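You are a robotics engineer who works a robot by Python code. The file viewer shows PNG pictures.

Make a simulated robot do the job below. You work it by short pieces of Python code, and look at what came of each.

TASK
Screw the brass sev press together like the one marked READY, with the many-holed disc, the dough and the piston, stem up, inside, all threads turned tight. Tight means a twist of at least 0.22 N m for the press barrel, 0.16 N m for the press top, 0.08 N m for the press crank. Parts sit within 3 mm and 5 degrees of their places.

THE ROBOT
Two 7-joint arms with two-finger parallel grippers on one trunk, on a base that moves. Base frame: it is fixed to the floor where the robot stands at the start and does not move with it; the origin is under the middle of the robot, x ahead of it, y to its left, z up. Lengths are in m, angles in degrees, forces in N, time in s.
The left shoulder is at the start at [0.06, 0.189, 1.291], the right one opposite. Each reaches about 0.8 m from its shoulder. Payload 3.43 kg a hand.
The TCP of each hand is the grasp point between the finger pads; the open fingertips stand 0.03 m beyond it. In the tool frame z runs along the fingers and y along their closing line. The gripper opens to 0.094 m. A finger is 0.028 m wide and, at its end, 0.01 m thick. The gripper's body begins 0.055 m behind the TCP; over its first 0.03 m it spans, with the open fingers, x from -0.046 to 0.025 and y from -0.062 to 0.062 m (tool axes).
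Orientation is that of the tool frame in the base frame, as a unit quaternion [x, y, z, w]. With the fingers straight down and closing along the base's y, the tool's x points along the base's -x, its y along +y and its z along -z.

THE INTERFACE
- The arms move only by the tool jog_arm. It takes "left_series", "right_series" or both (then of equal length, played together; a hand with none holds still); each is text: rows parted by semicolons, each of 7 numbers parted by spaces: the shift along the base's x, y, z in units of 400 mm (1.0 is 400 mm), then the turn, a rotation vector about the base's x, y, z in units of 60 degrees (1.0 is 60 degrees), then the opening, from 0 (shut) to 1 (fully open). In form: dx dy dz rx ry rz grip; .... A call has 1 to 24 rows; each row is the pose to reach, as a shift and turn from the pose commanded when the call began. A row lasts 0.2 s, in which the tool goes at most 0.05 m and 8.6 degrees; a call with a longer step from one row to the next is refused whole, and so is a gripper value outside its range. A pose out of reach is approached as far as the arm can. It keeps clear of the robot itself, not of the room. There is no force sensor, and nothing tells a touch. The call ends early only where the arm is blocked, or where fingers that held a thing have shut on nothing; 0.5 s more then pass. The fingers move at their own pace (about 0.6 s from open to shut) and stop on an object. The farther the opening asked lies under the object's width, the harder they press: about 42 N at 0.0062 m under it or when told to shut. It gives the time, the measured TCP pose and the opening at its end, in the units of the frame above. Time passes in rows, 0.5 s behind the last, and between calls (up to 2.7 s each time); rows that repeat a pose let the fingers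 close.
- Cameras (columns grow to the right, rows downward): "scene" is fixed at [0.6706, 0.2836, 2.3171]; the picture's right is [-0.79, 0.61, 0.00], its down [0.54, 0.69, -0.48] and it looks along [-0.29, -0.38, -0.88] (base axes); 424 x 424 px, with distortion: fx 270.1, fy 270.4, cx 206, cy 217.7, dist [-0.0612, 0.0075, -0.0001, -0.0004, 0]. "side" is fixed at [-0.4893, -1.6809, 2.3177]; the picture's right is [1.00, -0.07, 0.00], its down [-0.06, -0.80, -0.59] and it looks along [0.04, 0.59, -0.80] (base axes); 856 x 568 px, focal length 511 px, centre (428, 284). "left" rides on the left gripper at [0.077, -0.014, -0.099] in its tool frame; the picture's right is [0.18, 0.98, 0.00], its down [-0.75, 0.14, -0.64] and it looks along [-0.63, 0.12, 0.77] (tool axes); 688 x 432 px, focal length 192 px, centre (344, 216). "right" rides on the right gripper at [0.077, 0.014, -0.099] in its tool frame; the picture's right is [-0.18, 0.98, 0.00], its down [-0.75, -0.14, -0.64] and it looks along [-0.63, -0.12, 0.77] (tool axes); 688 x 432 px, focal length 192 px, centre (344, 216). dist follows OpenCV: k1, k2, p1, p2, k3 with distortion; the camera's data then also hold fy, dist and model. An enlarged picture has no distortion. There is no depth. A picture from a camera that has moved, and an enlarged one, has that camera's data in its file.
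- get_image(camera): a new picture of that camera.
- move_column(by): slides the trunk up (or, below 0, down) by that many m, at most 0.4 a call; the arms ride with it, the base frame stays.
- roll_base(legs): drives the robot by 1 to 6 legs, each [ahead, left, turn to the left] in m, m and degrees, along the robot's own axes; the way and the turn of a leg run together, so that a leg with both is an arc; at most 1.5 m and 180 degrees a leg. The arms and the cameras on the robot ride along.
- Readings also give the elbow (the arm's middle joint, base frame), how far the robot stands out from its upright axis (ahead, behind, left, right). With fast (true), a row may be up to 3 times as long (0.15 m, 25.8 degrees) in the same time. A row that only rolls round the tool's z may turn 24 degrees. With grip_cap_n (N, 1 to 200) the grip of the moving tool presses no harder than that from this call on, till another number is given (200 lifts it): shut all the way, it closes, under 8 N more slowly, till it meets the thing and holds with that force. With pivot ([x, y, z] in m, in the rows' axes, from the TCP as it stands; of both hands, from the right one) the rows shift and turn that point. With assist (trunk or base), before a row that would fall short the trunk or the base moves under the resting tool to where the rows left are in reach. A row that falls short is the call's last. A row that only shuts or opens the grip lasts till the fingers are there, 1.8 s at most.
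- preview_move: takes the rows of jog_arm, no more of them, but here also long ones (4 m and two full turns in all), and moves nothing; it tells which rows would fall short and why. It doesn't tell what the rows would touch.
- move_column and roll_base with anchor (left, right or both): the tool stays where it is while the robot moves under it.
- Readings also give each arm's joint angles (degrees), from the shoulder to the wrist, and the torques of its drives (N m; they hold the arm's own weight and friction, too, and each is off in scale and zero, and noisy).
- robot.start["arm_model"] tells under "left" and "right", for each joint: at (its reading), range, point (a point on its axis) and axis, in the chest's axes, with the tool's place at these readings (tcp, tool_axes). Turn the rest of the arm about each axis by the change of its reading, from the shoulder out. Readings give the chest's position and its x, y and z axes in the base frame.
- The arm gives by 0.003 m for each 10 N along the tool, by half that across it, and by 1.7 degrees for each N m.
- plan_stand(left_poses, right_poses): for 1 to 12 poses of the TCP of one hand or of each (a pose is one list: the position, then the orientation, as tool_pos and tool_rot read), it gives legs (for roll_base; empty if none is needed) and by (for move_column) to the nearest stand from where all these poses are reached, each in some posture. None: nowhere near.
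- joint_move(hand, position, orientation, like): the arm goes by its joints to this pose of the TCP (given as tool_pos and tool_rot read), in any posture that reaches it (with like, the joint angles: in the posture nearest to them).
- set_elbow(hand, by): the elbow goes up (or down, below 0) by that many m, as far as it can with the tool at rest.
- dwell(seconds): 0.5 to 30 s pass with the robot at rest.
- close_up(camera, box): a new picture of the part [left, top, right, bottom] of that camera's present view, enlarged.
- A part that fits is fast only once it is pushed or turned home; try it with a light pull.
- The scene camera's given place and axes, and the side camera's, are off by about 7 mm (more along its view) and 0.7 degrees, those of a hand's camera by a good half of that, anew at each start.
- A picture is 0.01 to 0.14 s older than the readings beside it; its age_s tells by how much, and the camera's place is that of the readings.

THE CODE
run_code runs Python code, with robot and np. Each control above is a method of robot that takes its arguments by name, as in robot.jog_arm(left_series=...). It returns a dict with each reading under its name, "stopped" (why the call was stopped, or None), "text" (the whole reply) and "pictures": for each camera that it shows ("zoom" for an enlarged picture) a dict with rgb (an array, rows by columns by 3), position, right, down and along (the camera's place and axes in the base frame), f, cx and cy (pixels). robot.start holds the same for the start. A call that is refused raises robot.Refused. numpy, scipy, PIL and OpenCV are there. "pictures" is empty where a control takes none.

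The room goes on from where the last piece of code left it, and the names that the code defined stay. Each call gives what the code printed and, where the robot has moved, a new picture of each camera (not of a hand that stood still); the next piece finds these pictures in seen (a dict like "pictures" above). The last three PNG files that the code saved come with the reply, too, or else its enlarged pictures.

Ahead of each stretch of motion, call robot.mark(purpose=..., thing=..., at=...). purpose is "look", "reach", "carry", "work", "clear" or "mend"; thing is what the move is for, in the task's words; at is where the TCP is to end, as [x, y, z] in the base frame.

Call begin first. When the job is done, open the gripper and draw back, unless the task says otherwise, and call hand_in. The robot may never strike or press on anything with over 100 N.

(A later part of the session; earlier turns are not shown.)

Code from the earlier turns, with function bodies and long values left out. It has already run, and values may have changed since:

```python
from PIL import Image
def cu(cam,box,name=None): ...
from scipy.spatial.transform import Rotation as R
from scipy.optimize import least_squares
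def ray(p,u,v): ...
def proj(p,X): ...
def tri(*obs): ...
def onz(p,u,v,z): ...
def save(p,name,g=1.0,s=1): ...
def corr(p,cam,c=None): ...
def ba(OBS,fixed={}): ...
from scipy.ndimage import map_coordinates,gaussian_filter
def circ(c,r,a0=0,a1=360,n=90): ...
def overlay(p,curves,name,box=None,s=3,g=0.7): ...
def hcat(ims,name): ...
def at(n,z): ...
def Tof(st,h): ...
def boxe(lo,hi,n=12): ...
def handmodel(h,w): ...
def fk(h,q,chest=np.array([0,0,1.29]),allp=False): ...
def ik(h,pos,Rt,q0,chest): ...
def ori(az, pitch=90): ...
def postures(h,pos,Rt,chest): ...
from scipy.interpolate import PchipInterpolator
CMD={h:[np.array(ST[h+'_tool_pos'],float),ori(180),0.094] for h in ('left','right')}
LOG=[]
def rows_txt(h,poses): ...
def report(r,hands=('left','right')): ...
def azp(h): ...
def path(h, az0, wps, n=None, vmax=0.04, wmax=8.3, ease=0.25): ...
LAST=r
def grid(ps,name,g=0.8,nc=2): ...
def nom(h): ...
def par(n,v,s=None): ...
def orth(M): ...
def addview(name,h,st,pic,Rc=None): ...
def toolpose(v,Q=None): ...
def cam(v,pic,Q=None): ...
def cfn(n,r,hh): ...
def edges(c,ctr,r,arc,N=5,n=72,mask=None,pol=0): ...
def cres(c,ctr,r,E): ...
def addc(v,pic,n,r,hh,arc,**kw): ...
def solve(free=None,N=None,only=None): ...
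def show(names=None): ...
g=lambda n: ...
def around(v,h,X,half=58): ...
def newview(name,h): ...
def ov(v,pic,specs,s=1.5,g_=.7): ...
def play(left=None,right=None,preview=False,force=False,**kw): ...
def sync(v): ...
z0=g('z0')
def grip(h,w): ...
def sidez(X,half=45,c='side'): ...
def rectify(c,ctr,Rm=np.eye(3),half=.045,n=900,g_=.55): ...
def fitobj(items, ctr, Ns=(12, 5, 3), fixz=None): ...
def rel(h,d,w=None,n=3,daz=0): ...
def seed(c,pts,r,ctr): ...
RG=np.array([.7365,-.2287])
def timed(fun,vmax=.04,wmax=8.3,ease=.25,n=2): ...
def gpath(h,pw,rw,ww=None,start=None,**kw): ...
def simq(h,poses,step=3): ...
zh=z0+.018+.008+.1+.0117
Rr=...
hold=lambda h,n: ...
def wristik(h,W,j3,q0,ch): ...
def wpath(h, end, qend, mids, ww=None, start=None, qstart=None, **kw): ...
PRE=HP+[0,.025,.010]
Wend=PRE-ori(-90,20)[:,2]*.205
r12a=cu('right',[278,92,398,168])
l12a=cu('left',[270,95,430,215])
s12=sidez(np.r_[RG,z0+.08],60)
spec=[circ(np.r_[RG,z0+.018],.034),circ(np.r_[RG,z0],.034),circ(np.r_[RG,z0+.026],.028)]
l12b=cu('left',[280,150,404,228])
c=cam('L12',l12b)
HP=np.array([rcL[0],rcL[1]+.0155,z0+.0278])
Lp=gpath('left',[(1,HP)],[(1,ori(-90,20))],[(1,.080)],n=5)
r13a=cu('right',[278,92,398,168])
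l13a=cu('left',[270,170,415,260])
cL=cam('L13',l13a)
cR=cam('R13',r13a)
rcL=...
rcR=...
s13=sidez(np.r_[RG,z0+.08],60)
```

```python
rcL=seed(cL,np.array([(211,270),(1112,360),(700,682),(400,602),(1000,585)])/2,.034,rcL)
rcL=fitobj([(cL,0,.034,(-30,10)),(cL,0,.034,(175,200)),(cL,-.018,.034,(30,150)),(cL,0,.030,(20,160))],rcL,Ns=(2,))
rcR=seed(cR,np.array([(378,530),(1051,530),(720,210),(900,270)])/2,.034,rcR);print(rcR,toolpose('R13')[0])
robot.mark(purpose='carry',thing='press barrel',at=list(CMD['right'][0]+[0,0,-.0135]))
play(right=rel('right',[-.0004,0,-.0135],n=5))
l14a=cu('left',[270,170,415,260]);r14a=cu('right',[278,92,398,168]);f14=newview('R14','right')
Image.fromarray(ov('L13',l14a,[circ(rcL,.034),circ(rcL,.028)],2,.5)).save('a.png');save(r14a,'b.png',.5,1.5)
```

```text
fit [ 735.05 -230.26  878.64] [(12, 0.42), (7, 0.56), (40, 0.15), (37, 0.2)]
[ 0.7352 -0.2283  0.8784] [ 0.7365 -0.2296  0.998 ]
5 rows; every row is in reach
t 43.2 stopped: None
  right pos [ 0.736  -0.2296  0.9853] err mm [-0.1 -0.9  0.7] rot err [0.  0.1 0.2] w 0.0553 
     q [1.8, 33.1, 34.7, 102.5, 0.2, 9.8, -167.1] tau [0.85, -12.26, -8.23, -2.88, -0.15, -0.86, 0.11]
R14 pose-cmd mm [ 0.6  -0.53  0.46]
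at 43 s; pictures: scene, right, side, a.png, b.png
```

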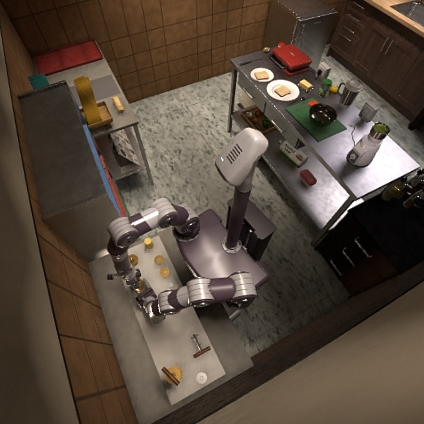

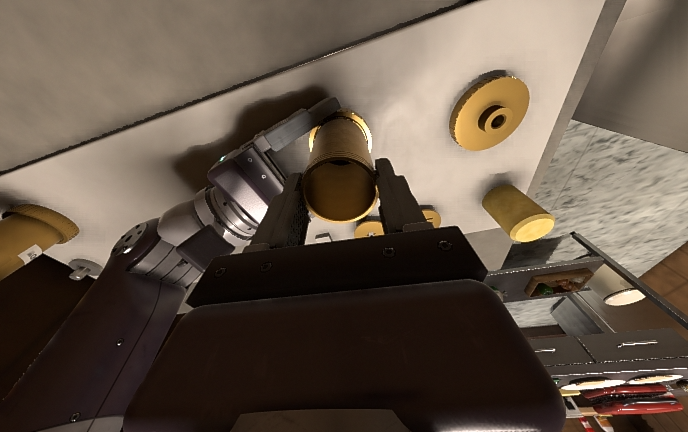

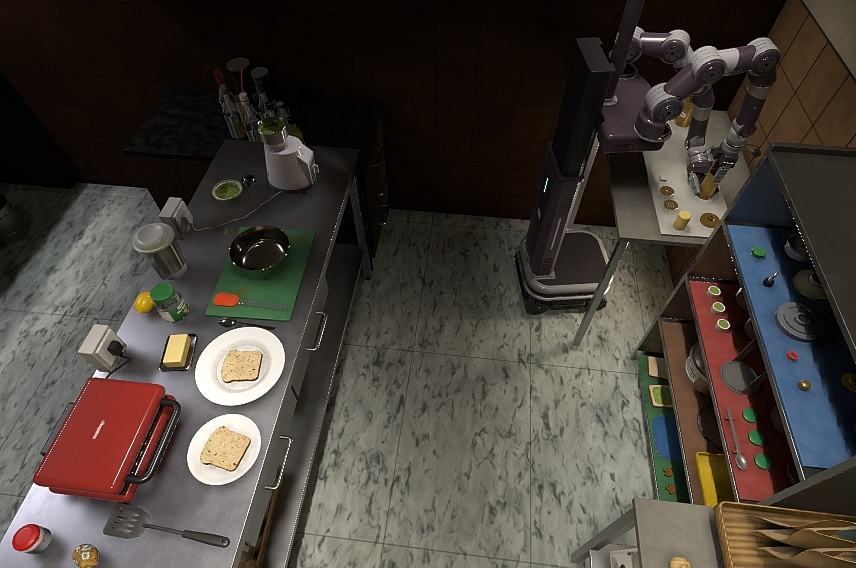

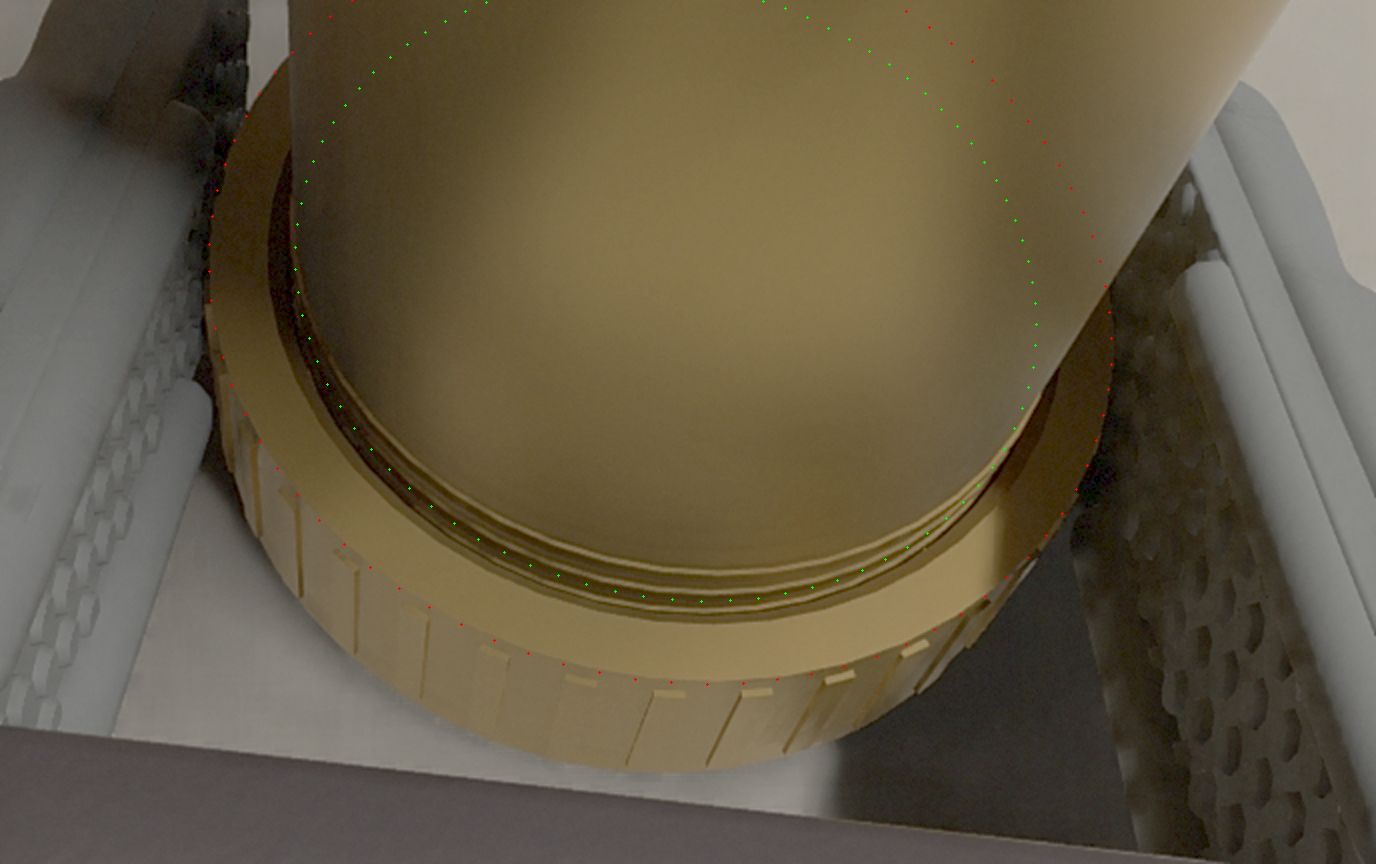

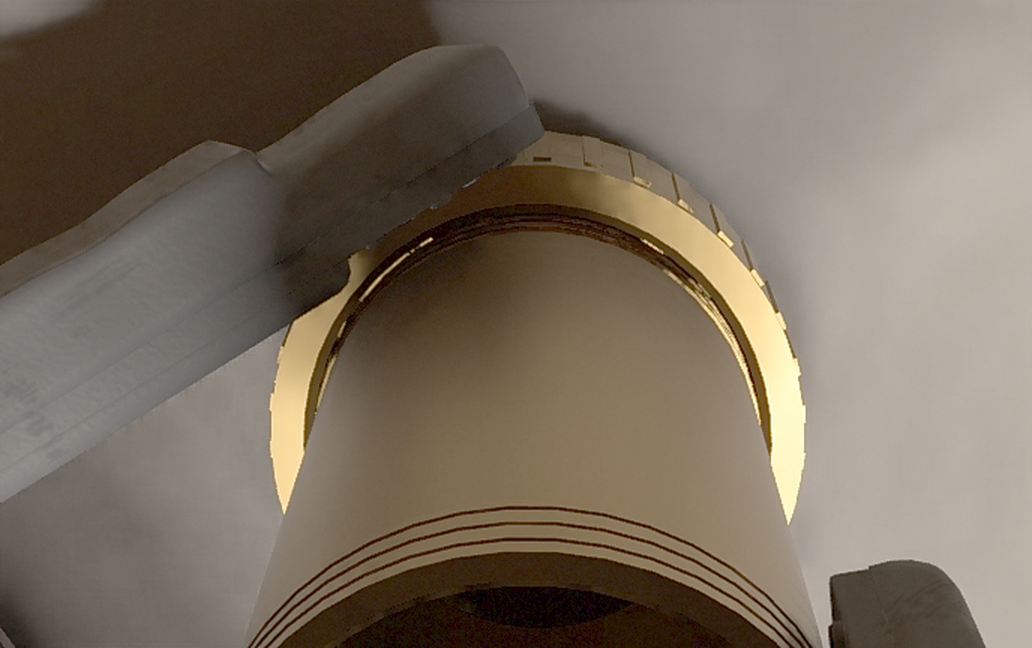

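```python
def twist(h,deg,d=(0,0,0),step=22,w=None,pre=None):
    p0,R0,w0=CMD[h];w=w0 if w is None else w;out=[]
    if pre is not None: p0=p0+np.array(pre);out.append((p0,R0,w))
    n=1
    while True:
        v=np.minimum(1,np.minimum(np.arange(n)+1,n-np.arange(n))/2.);a=np.cumsum(v)/v.sum()
        if abs(deg)*v.max()/v.sum()<=step: break
        n+=1
    return out+[(p0+np.array(d)*s,R.from_euler('z',deg*s,degrees=True).as_matrix()@R0,w) for s in a]
def profile(c,ctr,r,zs,a0=60,a1=120):
    im=c['rgb'].astype(float).sum(2);out=[]
    for z in zs:
        uv=proj(c,circ(ctr+[0,0,z],r,a0,a1,40))-.5;out.append(map_coordinates(im,[uv[:,1],uv[:,0]],order=1).mean())
    return np.array(out)
from scipy.signal import find_peaks
def lines(pic):
    zs=np.arange(-.004,.008,.00005);pr=profile(cam('L13',pic),rcL,.0282,zs,80,110);k,_=find_peaks(pr,prominence=5);return (zs[k]*1000).round(2)
print('lines',lines(l14a))
robot.mark(purpose='work',thing='press barrel',at=list(CMD['right'][0]+[0,0,-.006]))
Rr=twist('right',-160,[0,0,-.0012],pre=[-.0009,.0005,-.001])
try: play(right=Rr,grip_cap_n=13)
except robot.Refused as e:
    print('refused',e);play(right=twist('right',-160,pre=[-.0009,.0005,-.002]),grip_cap_n=13)
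l15a=cu('left',[270,170,415,260]);print('lines',lines(l15a));print(LAST['left_joint torques'])
Image.fromarray(ov('L13',l15a,[circ(rcL,.034),circ(rcL,.028)],1.6,.5)).save('a.png')
```

```text
lines [-1.1  1.9  4.9]
10 rows; every row is in reach
t 45.5 stopped: None
  right pos [ 0.7378 -0.2284  0.983 ] err mm [ 2.6 -0.2  0.6] rot err [ 0.  -0.1  0. ] w 0.0553 
     q [1.7, 32.4, 36.1, 101.8, -0.4, 9.3, -6.4] tau [0.01, -10.63, -5.26, 0.12, -0.08, 0.69, 0.06]
lines [0.55 3.6 ]
[-0.17, -13.81, -5.46, -1.34, 0.18, -0.79, 0.15]
at 45 s; pictures: scene, right, side, a.png
```

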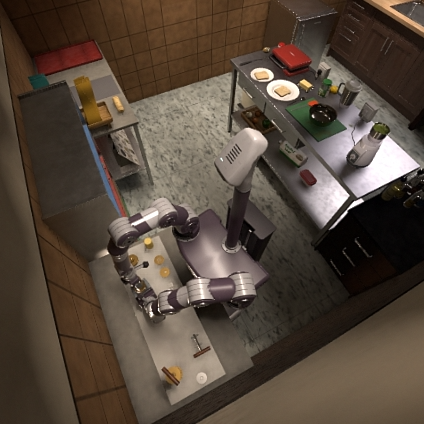

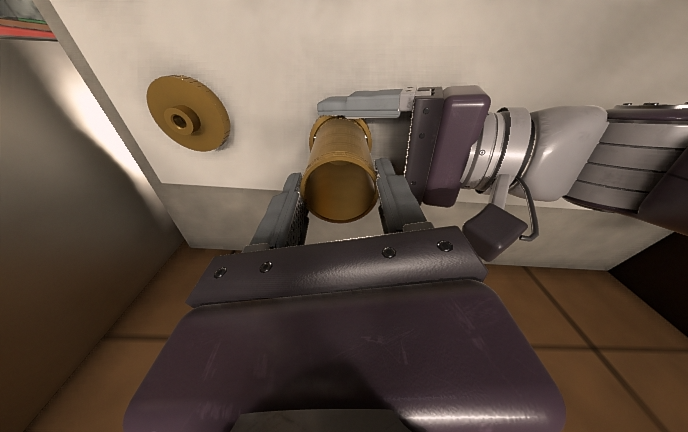

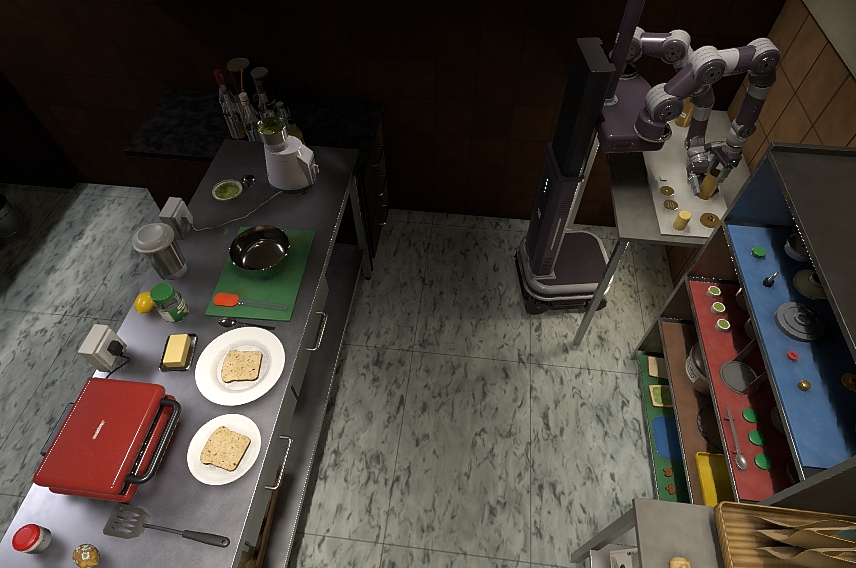

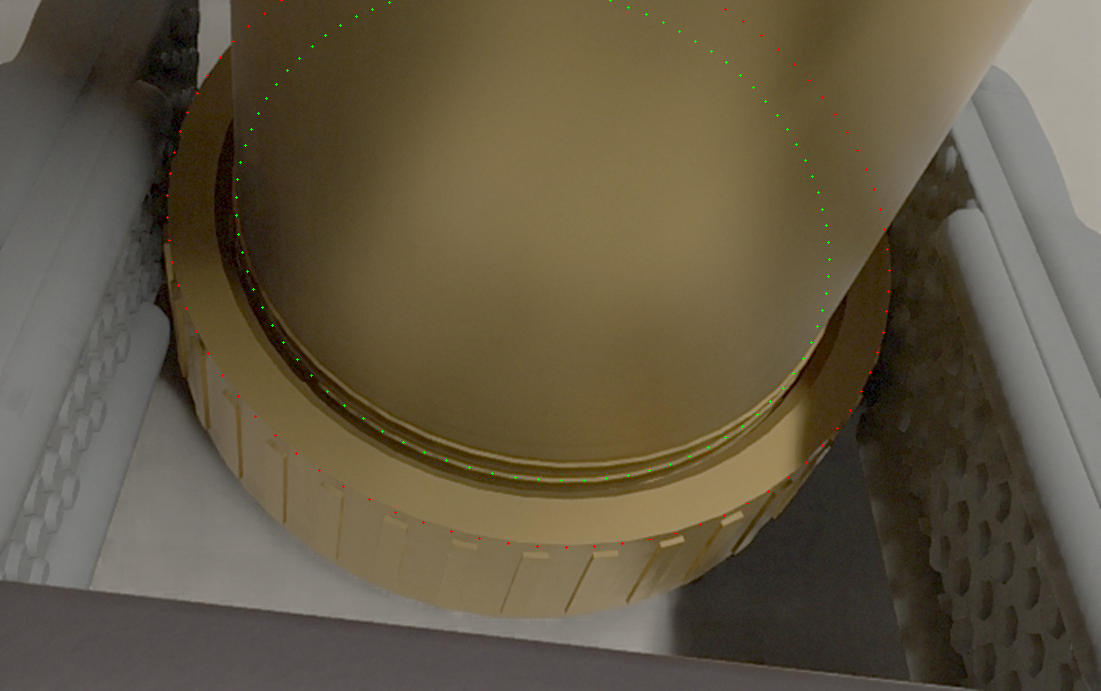

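```python
play(right=twist('right',-170,[.0003,0,-.0009]))
l16a=cu('left',[270,170,415,260]);print('lines',lines(l16a));print(LAST['left_joint torques'])
f16=newview('R16','right');r16a=cu('right',[258,100,428,240]);c=cam('R16',r16a);tp,tR=toolpose('R16')
az=azp('right')[0]
bc2=fitobj([(c,0,.028,(az+120,az+240)),(c,0,.0258,(az-60,az+60))],tp+[0,0,-.012],Ns=(4,2));print('in tool',tR.T@(bc2-tp)*1000)
Image.fromarray(ov('R16',r16a,[circ(bc2,.028),circ(bc2,.0258)],1.5,.5)).save('b.png')
Image.fromarray(ov('L13',l16a,[circ(rcL,.034),circ(rcL,.028)],1.3,.5)).save('a.png')
```

```text
9 rows; every row is in reach
t 47.6 stopped: None
  right pos [ 0.7349 -0.2301  0.982 ] err mm [-0.6 -1.9  0.5] rot err [ 0.1  0.2 -0.3] w 0.0553 
     q [1.9, 33.1, 35.5, 102.0, 0.8, 9.4, 162.6] tau [0.61, -11.37, -8.16, -2.89, -0.04, -0.64, 0.02]
lines [-2.35 -0.85  2.1 ]
[-0.71, -13.01, -4.92, -1.75, -0.2, -1.17, -0.01]
R16 pose-cmd mm [ 0.07 -2.01  0.46]
   fit [ 734.89 -229.96  969.47] [(40, 0.21), (41, 0.49)]
in tool [-0.5739 -0.3848 12.4638]
at 48 s; pictures: scene, right, side, b.png, a.png
```

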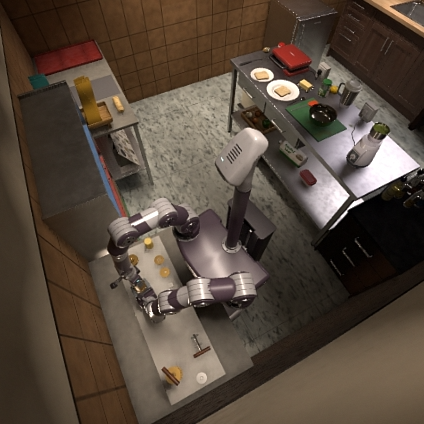

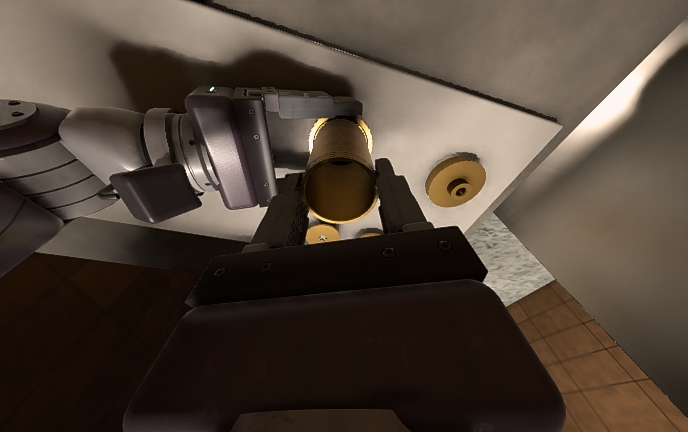

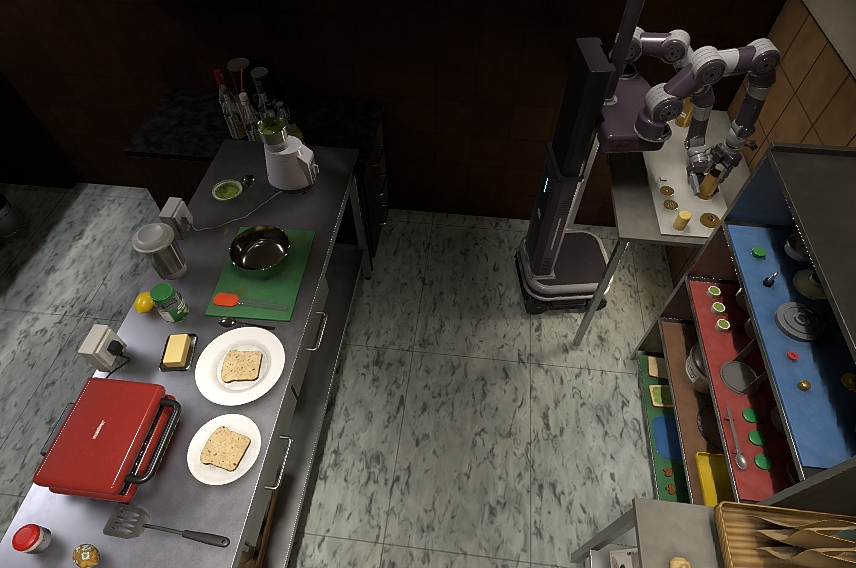

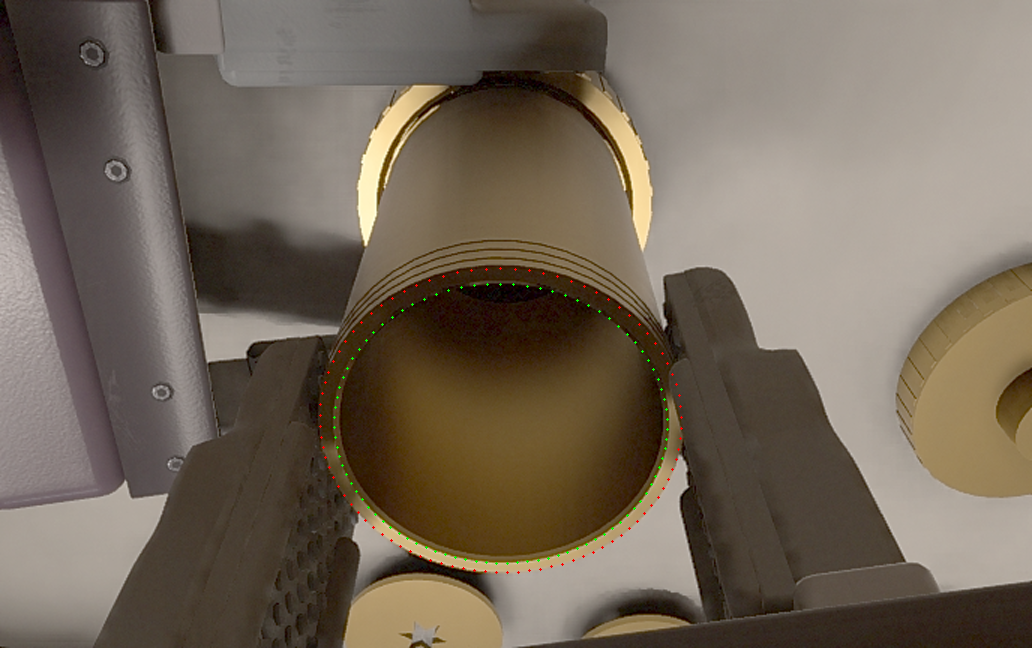

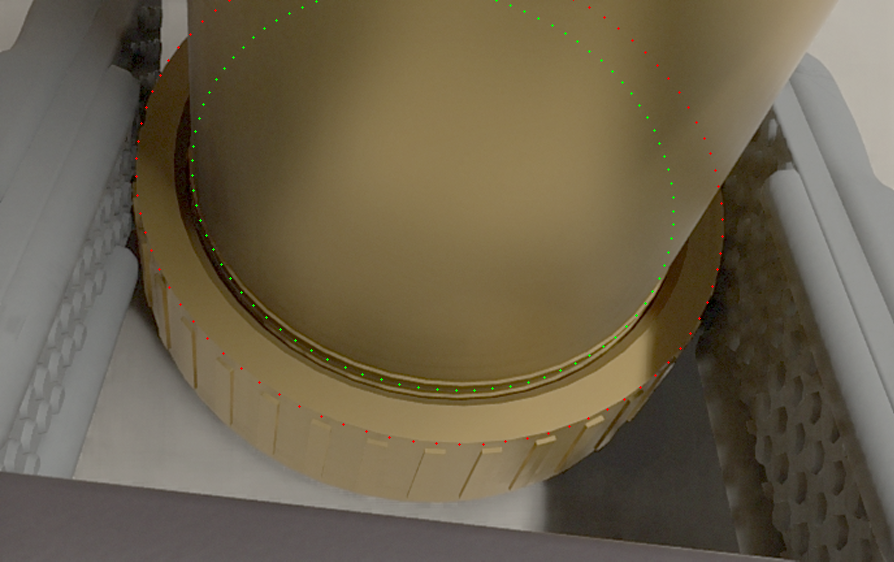

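```python
def rewind(h,deg,wopen,d=(0,0,0)):
    return grip(h,wopen)+twist(h,deg,d,w=wopen)
play(right=rewind('right',330,.067,[.0007,0,0]))
f17=newview('R17','right');r17a=cu('right',[258,100,428,240]);c=cam('R17',r17a);tp,tR=toolpose('R17')
az=azp('right')[0]
bc2=fitobj([(c,0,.028,(az+95,az+265))],tp+[0,0,-.011],Ns=(5,2));print('in tool',tR.T@(bc2-tp)*1000,'world',(bc2-tp)*1000)
Image.fromarray(ov('R17',r17a,[circ(bc2,.028),circ(bc2,.0258),circ(bc2-[0,0,.092],.034)],2,.5)).save('b.png')
print('lines',lines(cu('left',[270,170,415,260])))
```

```text
17 rows; right hand would fall short: row 10, 11, 12, 13, 14, 15, 16, 17 (row 10: joint 7 at its end (1 is at the shoulder); short by 0.002 m and 150.0 degrees; another posture of the arm reaches the last pose; with assist the robot looks for a place from which the rows are in reach)
Traceback (most recent call last):
  File "code35", line 4, in <module>
    play(right=rewind('right',330,.067,[.0007,0,0]))
    ~~~~^^^^^^^^^^^^^^^^^^^^^^^^^^^^^^^^^^^^^^^^^^^^
  File "code17", line 8, in play
    if 'every row is in reach' not in pv['text'] and not force: raise RuntimeError('not in reach')
                                                                ^^^^^^^^^^^^^^^^^^^^^^^^^^^^^^^^^^
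RuntimeError: not in reach
at 48 s; pictures: scene, side
```

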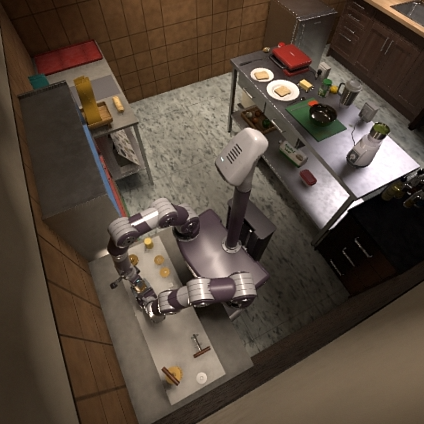

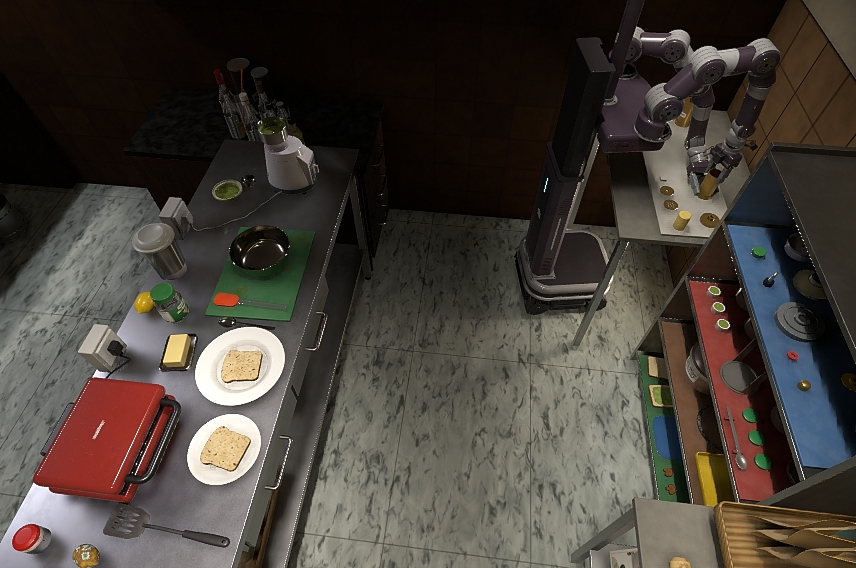

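```python
def rows_txt(h,poses):
    p0,R0,_=CMD[h];out=[];prev=np.zeros(3)
    for p,Rm,w in poses:
        v=R.from_matrix(Rm@R0.T).as_rotvec();n=np.linalg.norm(v)
        if n>1e-6:
            v2=v*(1-2*np.pi/n)
            if np.linalg.norm(v2-prev)<np.linalg.norm(v-prev): v=v2
        prev=v
        out.append(' '.join('%.6f'%x for x in np.r_[(p-p0)/0.4,np.degrees(v)/60,np.clip(w/0.094,0,1)]))
    return '; '.join(out)
play(right=rewind('right',330,.067,[.0007,0,0]))
f17=newview('R17','right');r17a=cu('right',[258,100,428,240]);c=cam('R17',r17a);tp,tR=toolpose('R17')
az=azp('right')[0]
bc2=fitobj([(c,0,.028,(az+95,az+265))],tp+[0,0,-.011],Ns=(5,2));print('in tool',tR.T@(bc2-tp)*1000,'world',(bc2-tp)*1000)
Image.fromarray(ov('R17',r17a,[circ(bc2,.028),circ(bc2,.0258),circ(bc2-[0,0,.092],.034)],2,.5)).save('b.png')
print('lines',lines(cu('left',[270,170,415,260])))
```

```text
17 rows; every row is in reach
t 51.8 stopped: None
  right pos [ 0.7359 -0.2289  0.9802] err mm [-0.3 -0.7 -1.3] rot err [-0.1  0.2  0.3] w 0.0674 
     q [1.7, 33.1, 36.2, 101.2, -0.3, 9.7, -166.6] tau [0.52, -11.71, -7.89, -2.17, 0.02, 0.02, 0.1]
R17 pose-cmd mm [ 0.49 -0.9  -0.91]
   fit [ 734.56 -227.34  967.44] [(56, 0.37)]
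in tool [-2.4882 -1.1757 13.1212] world [ -2.1285   1.7657 -13.1183]
lines [-0.85  2.15]
at 52 s; pictures: scene, right, side, b.png
```

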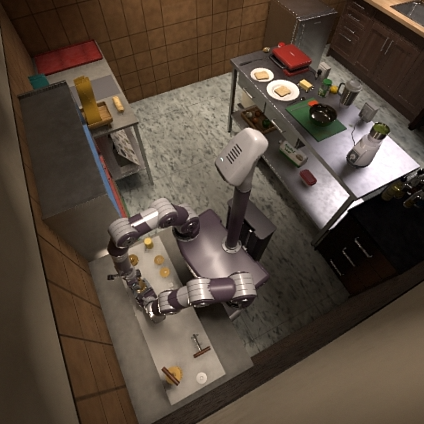

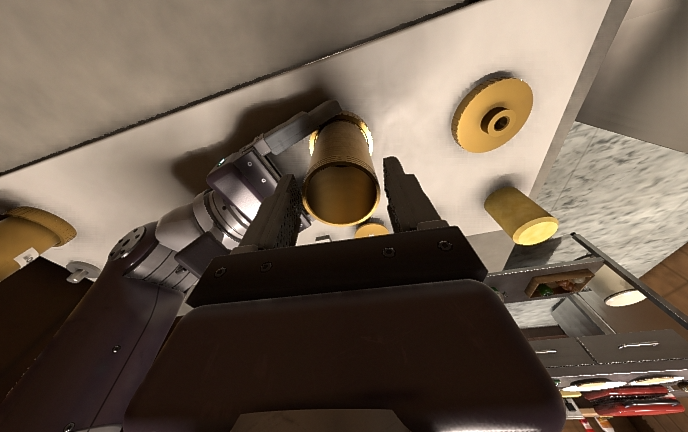

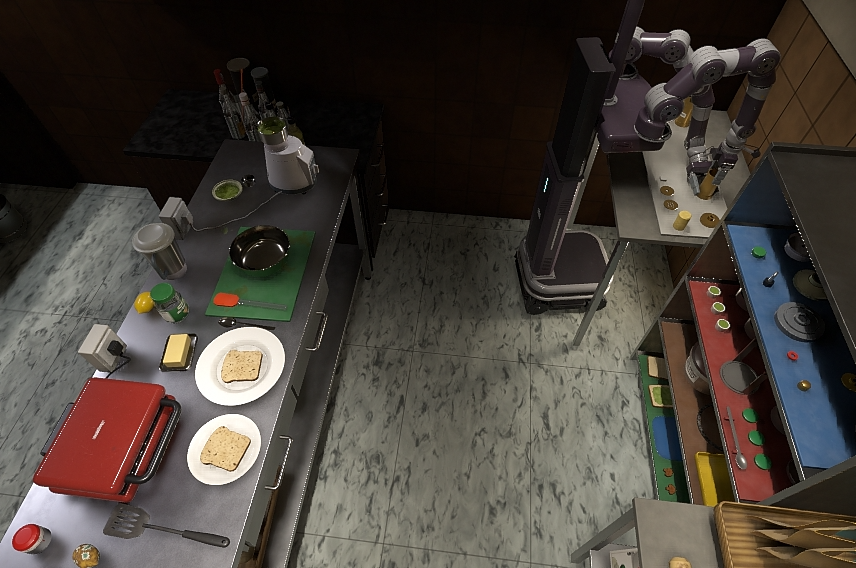

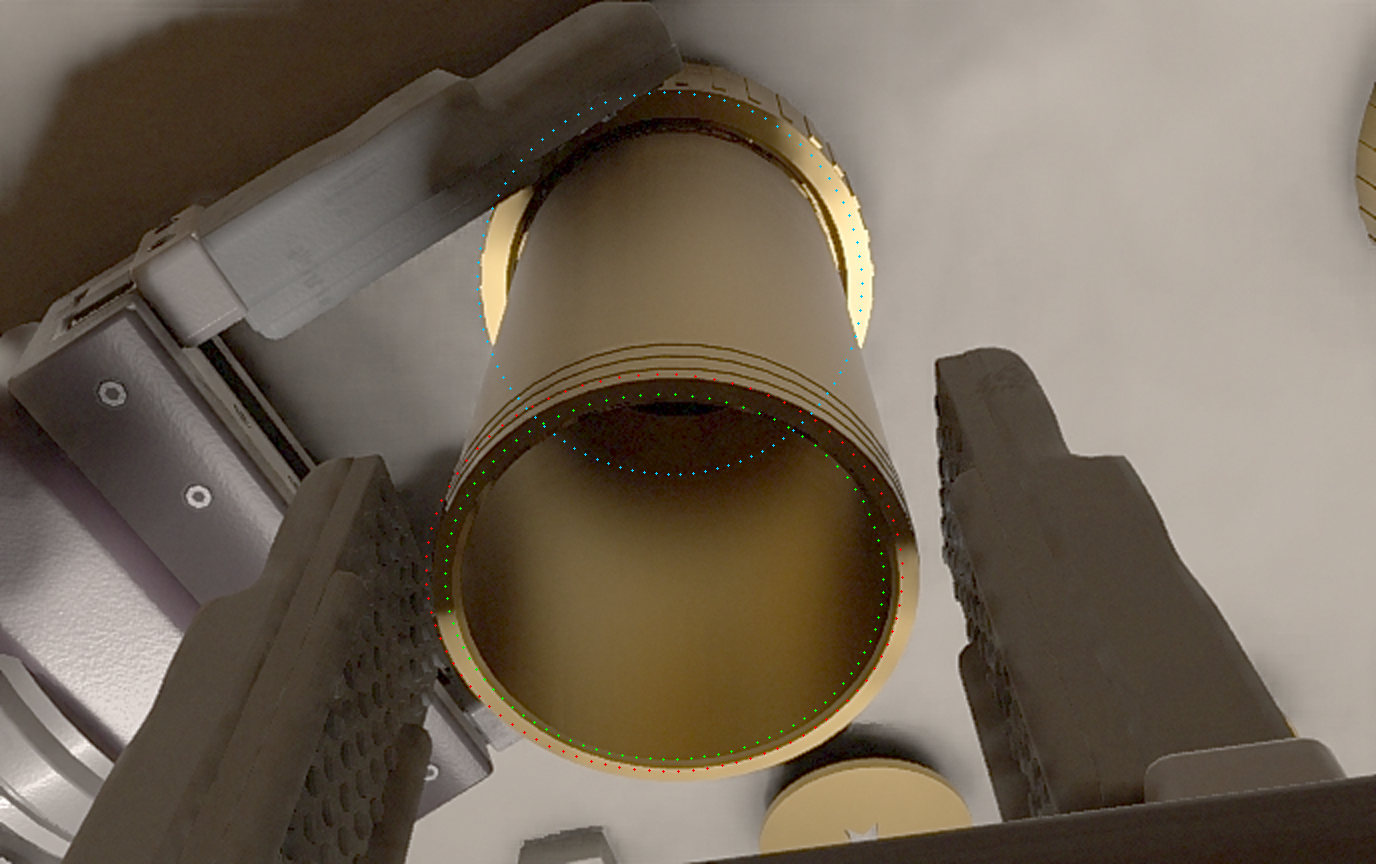

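```python
b0=seed(c,np.array([(433,580),(919,575),(680,779),(672,379)])/2,.028,bc2)
bc2=fitobj([(c,0,.028,'all')],b0,Ns=(2,2));off=bc2-tp;print('world',off*1000)
d=np.array([off[0]*.7,off[1]*.7,0]);assert np.linalg.norm(d)<.002
p=CMD['right'][0]+d;Rm=CMD['right'][1]
seq=[(p,Rm,.064),(p,Rm,0.0)]+[(q+d,m,0.0) for q,m,_ in twist('right',-250,[0,0,-.0021])]
play(right=seq)
l18a=cu('left',[270,170,415,260]);print('lines',lines(l18a));print(LAST['left_joint torques'])
Image.fromarray(ov('L13',l18a,[circ(rcL,.034),circ(rcL,.028)],1.3,.5)).save('a.png')
```

```text
fit [ 734.91 -229.01  970.54] [(120, 0.23)]
world [ -1.7789   0.0951 -10.0178]
15 rows; every row is in reach
t 56.5 stopped: None
  right pos [ 0.7352 -0.2279  0.9776] err mm [ 0.2  0.2 -1.8] rot err [-0.  -0.   0.1] w 0.0559 
     q [1.7, 33.3, 36.2, 101.6, 0.4, 8.8, 82.9] tau [-1.12, -11.13, -5.96, -0.35, 0.25, 0.68, -0.08]
lines [0.05]
[0.36, -14.68, -6.35, -3.14, 0.58, -1.02, 0.03]
at 57 s; pictures: scene, right, side, a.png
```

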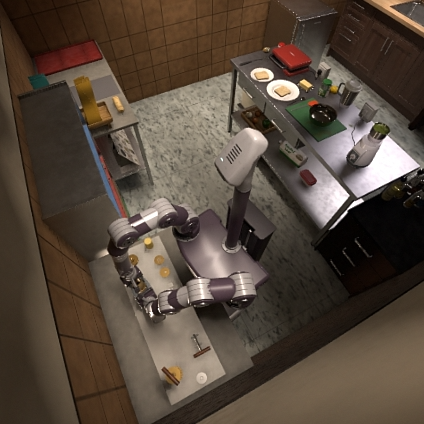

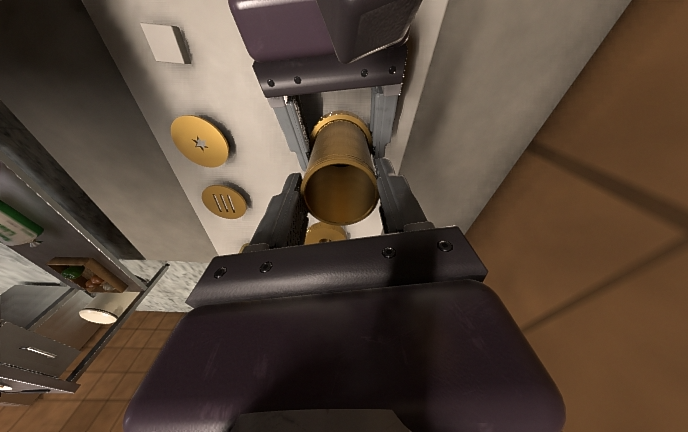

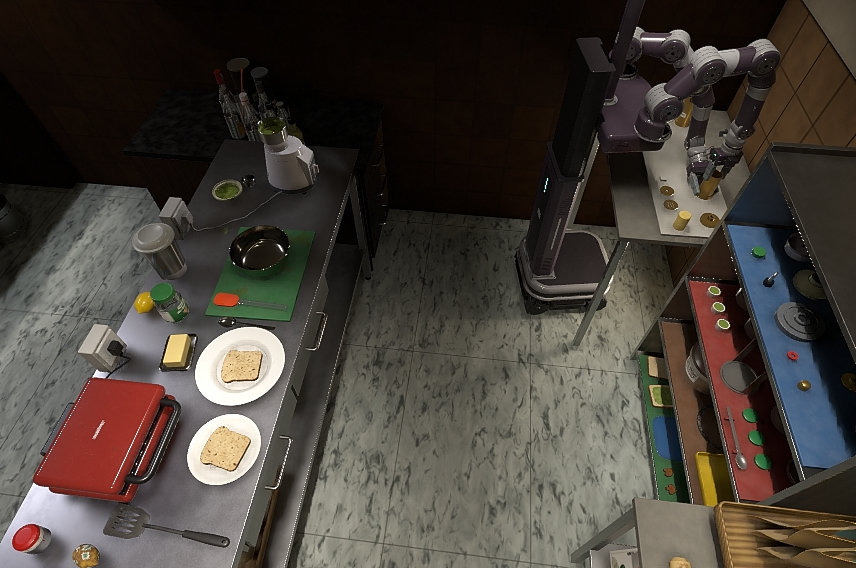

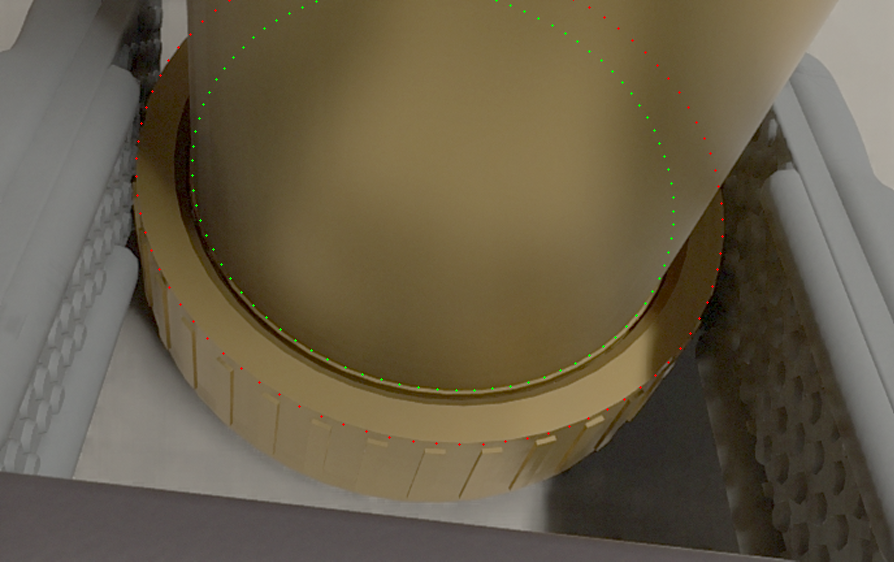

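```python
def taus(n=8):
    rs=[robot.get_image(camera='left') for _ in range(n)]
    if 'right_joint torques' not in rs[0]: print('no torques in picture reply',rs[0].keys());return
    for h in ('right','left'):
        a=np.array([r[h+'_joint torques'] for r in rs]);print(h,'tau',a.mean(0).round(2),'sd7',a[:,6].std().round(3))
play(right=twist('right',-80,[0,0,-.0007]))
l19a=cu('left',[270,170,415,260]);print('lines',lines(l19a));taus()
```

```text
5 rows; every row is in reach
t 57.9 stopped: None
  right pos [ 0.7355 -0.228   0.9776] err mm [ 0.5  0.1 -1.1] rot err [ 0.  -0.1 -0.2] w 0.0559 
     q [1.6, 33.3, 36.2, 101.7, -0.4, 8.6, 163.8] tau [-0.44, -12.75, -6.8, -0.8, 0.06, 0.42, 0.05]
lines [-0.65]
no torques in picture reply dict_keys(['stopped', 'text', 'taken', 'pictures'])
at 58 s; pictures: scene, right, side, 153_zoom.png
```

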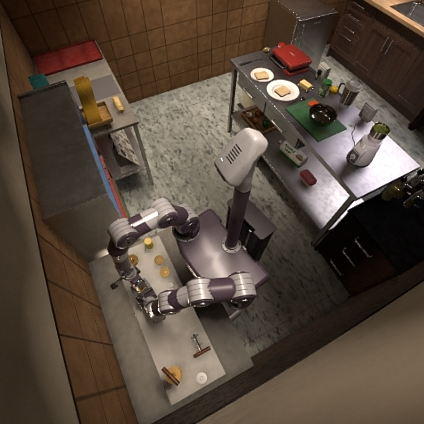

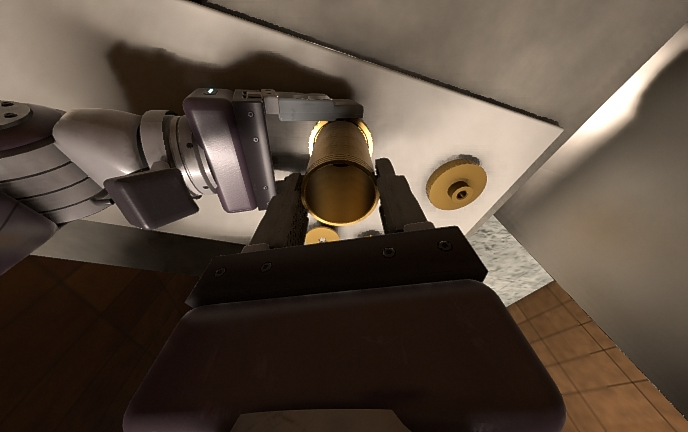

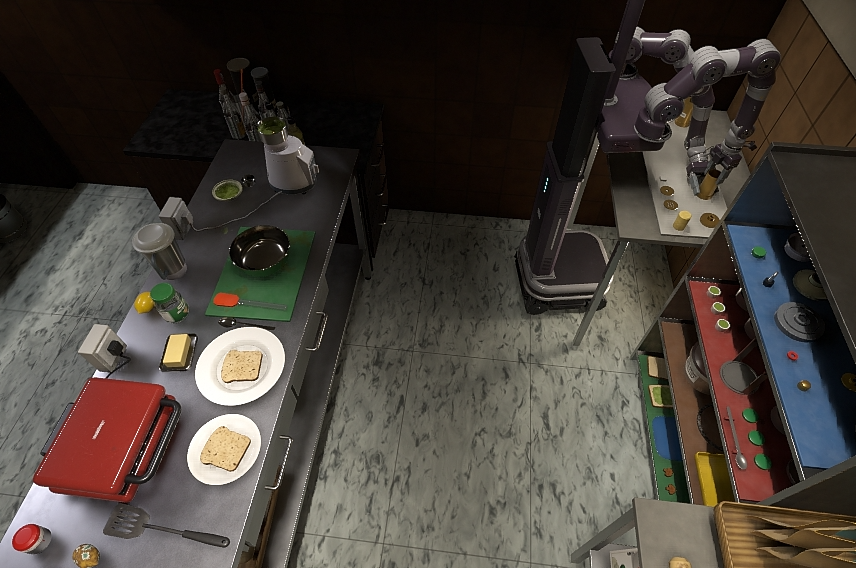

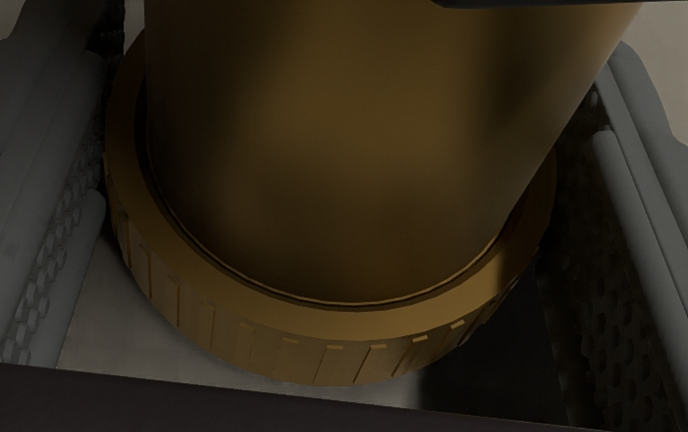

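```python
seq=rewind('right',270,.066,[.0002,0,0]);p,Rm,_=seq[-1]
seq+=[(p,Rm,0.0)]+[(p+[0,0,-.0005*a/66],R.from_euler('z',-a,degrees=True).as_matrix()@Rm,0.0) for a in (11,32,52,61,66)]
play(right=seq)
l20a=cu('left',[270,170,415,260]);print('lines',lines(l20a));print(LAST['left_joint torques'])
print([l[0]['right_joint torques'][6] for l in LOG])
Image.fromarray(ov('L13',l20a,[circ(rcL,.034),circ(rcL,.028)],1.3,.5)).save('a.png')
```

```text
21 rows; every row is in reach
t 63.7 stopped: None
  right pos [ 0.7356 -0.2277  0.9777] err mm [ 0.4  0.4 -0.5] rot err [-0.2 -0.2  0. ] w 0.0559 
     q [1.6, 32.3, 37.9, 100.4, -0.8, 9.1, -39.8] tau [-0.51, -9.87, -4.75, 0.5, 0.19, 0.94, 0.18]
lines [-1.15]
[0.85, -14.59, -6.52, -2.7, 0.78, -0.92, 0.19]
[0.03, 0.09, 0.08, 0.05, 0.06, 0.02, 0.04, 0.06, 0.07, 0.04, 0.07, -0.02, 0.05, 0.04, 0.11, 0.06, 0.02, 0.1, -0.08, 0.05, 0.18]
at 64 s; pictures: scene, right, side, a.png
```

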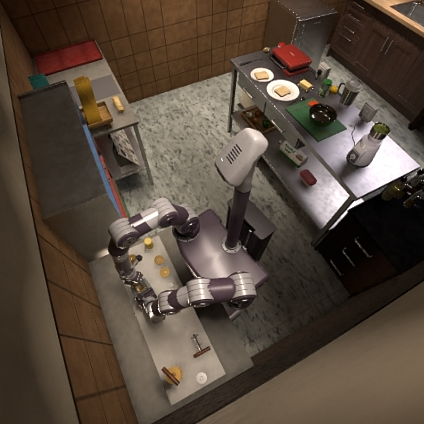

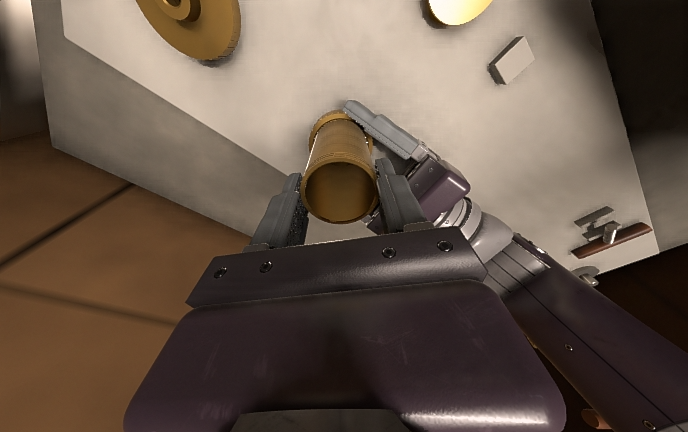

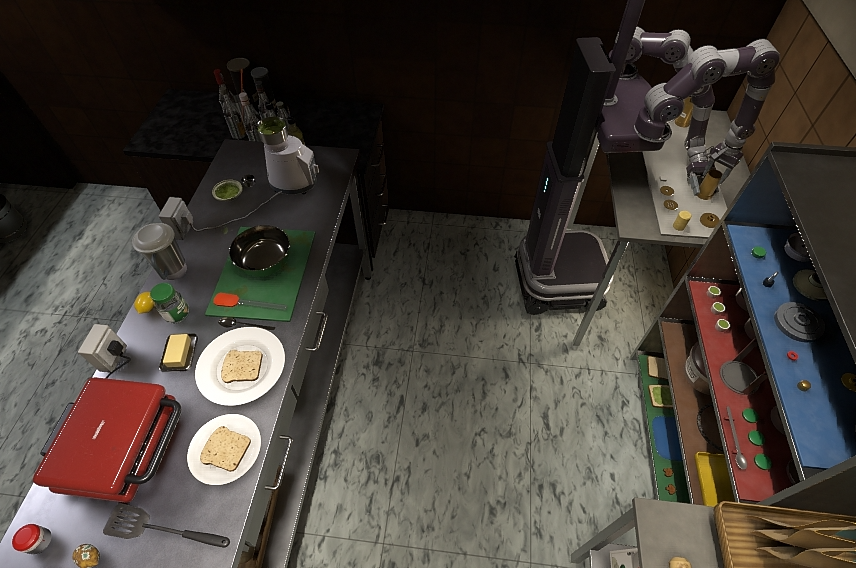

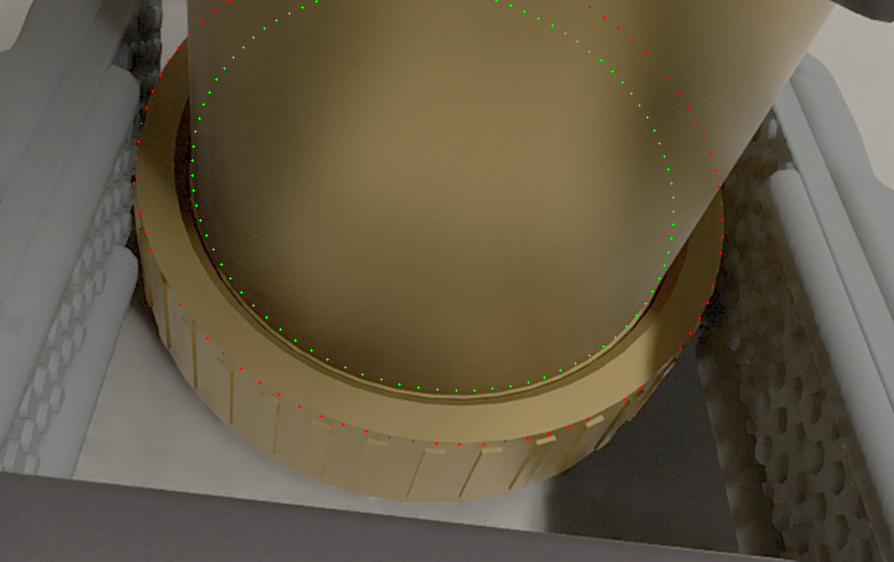

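```python
r20=cu('right',[280,140,400,230])
play(right=twist('right',-14,step=7))
l21a=cu('left',[270,170,415,260]);print('lines',lines(l21a));print(LAST['left_joint torques'],LAST['left_tool_pos'],LAST['left_tool_rot'])
r21=cu('right',[280,140,400,230]);grid([r20,r21,l20a,l21a],'a.png',.5)
```

```text
2 rows; every row is in reach
t 64.5 stopped: None
  right pos [ 0.7359 -0.2279  0.9773] err mm [ 0.7  0.2 -0.9] rot err [ 0.  -0.1  0.3] w 0.0556 
     q [1.6, 32.4, 38.0, 100.2, 0.2, 9.2, -27.2] tau [-0.67, -9.58, -5.07, 0.38, 0.52, 1.07, 0.43]
lines [-1.25]
[0.52, -15.44, -6.03, -2.83, 0.97, -0.81, 0.07] [0.7356, -0.2149, 0.8865] [-0.575, 0.583, -0.401, -0.41]
at 64 s; pictures: scene, right, side, a.png
```

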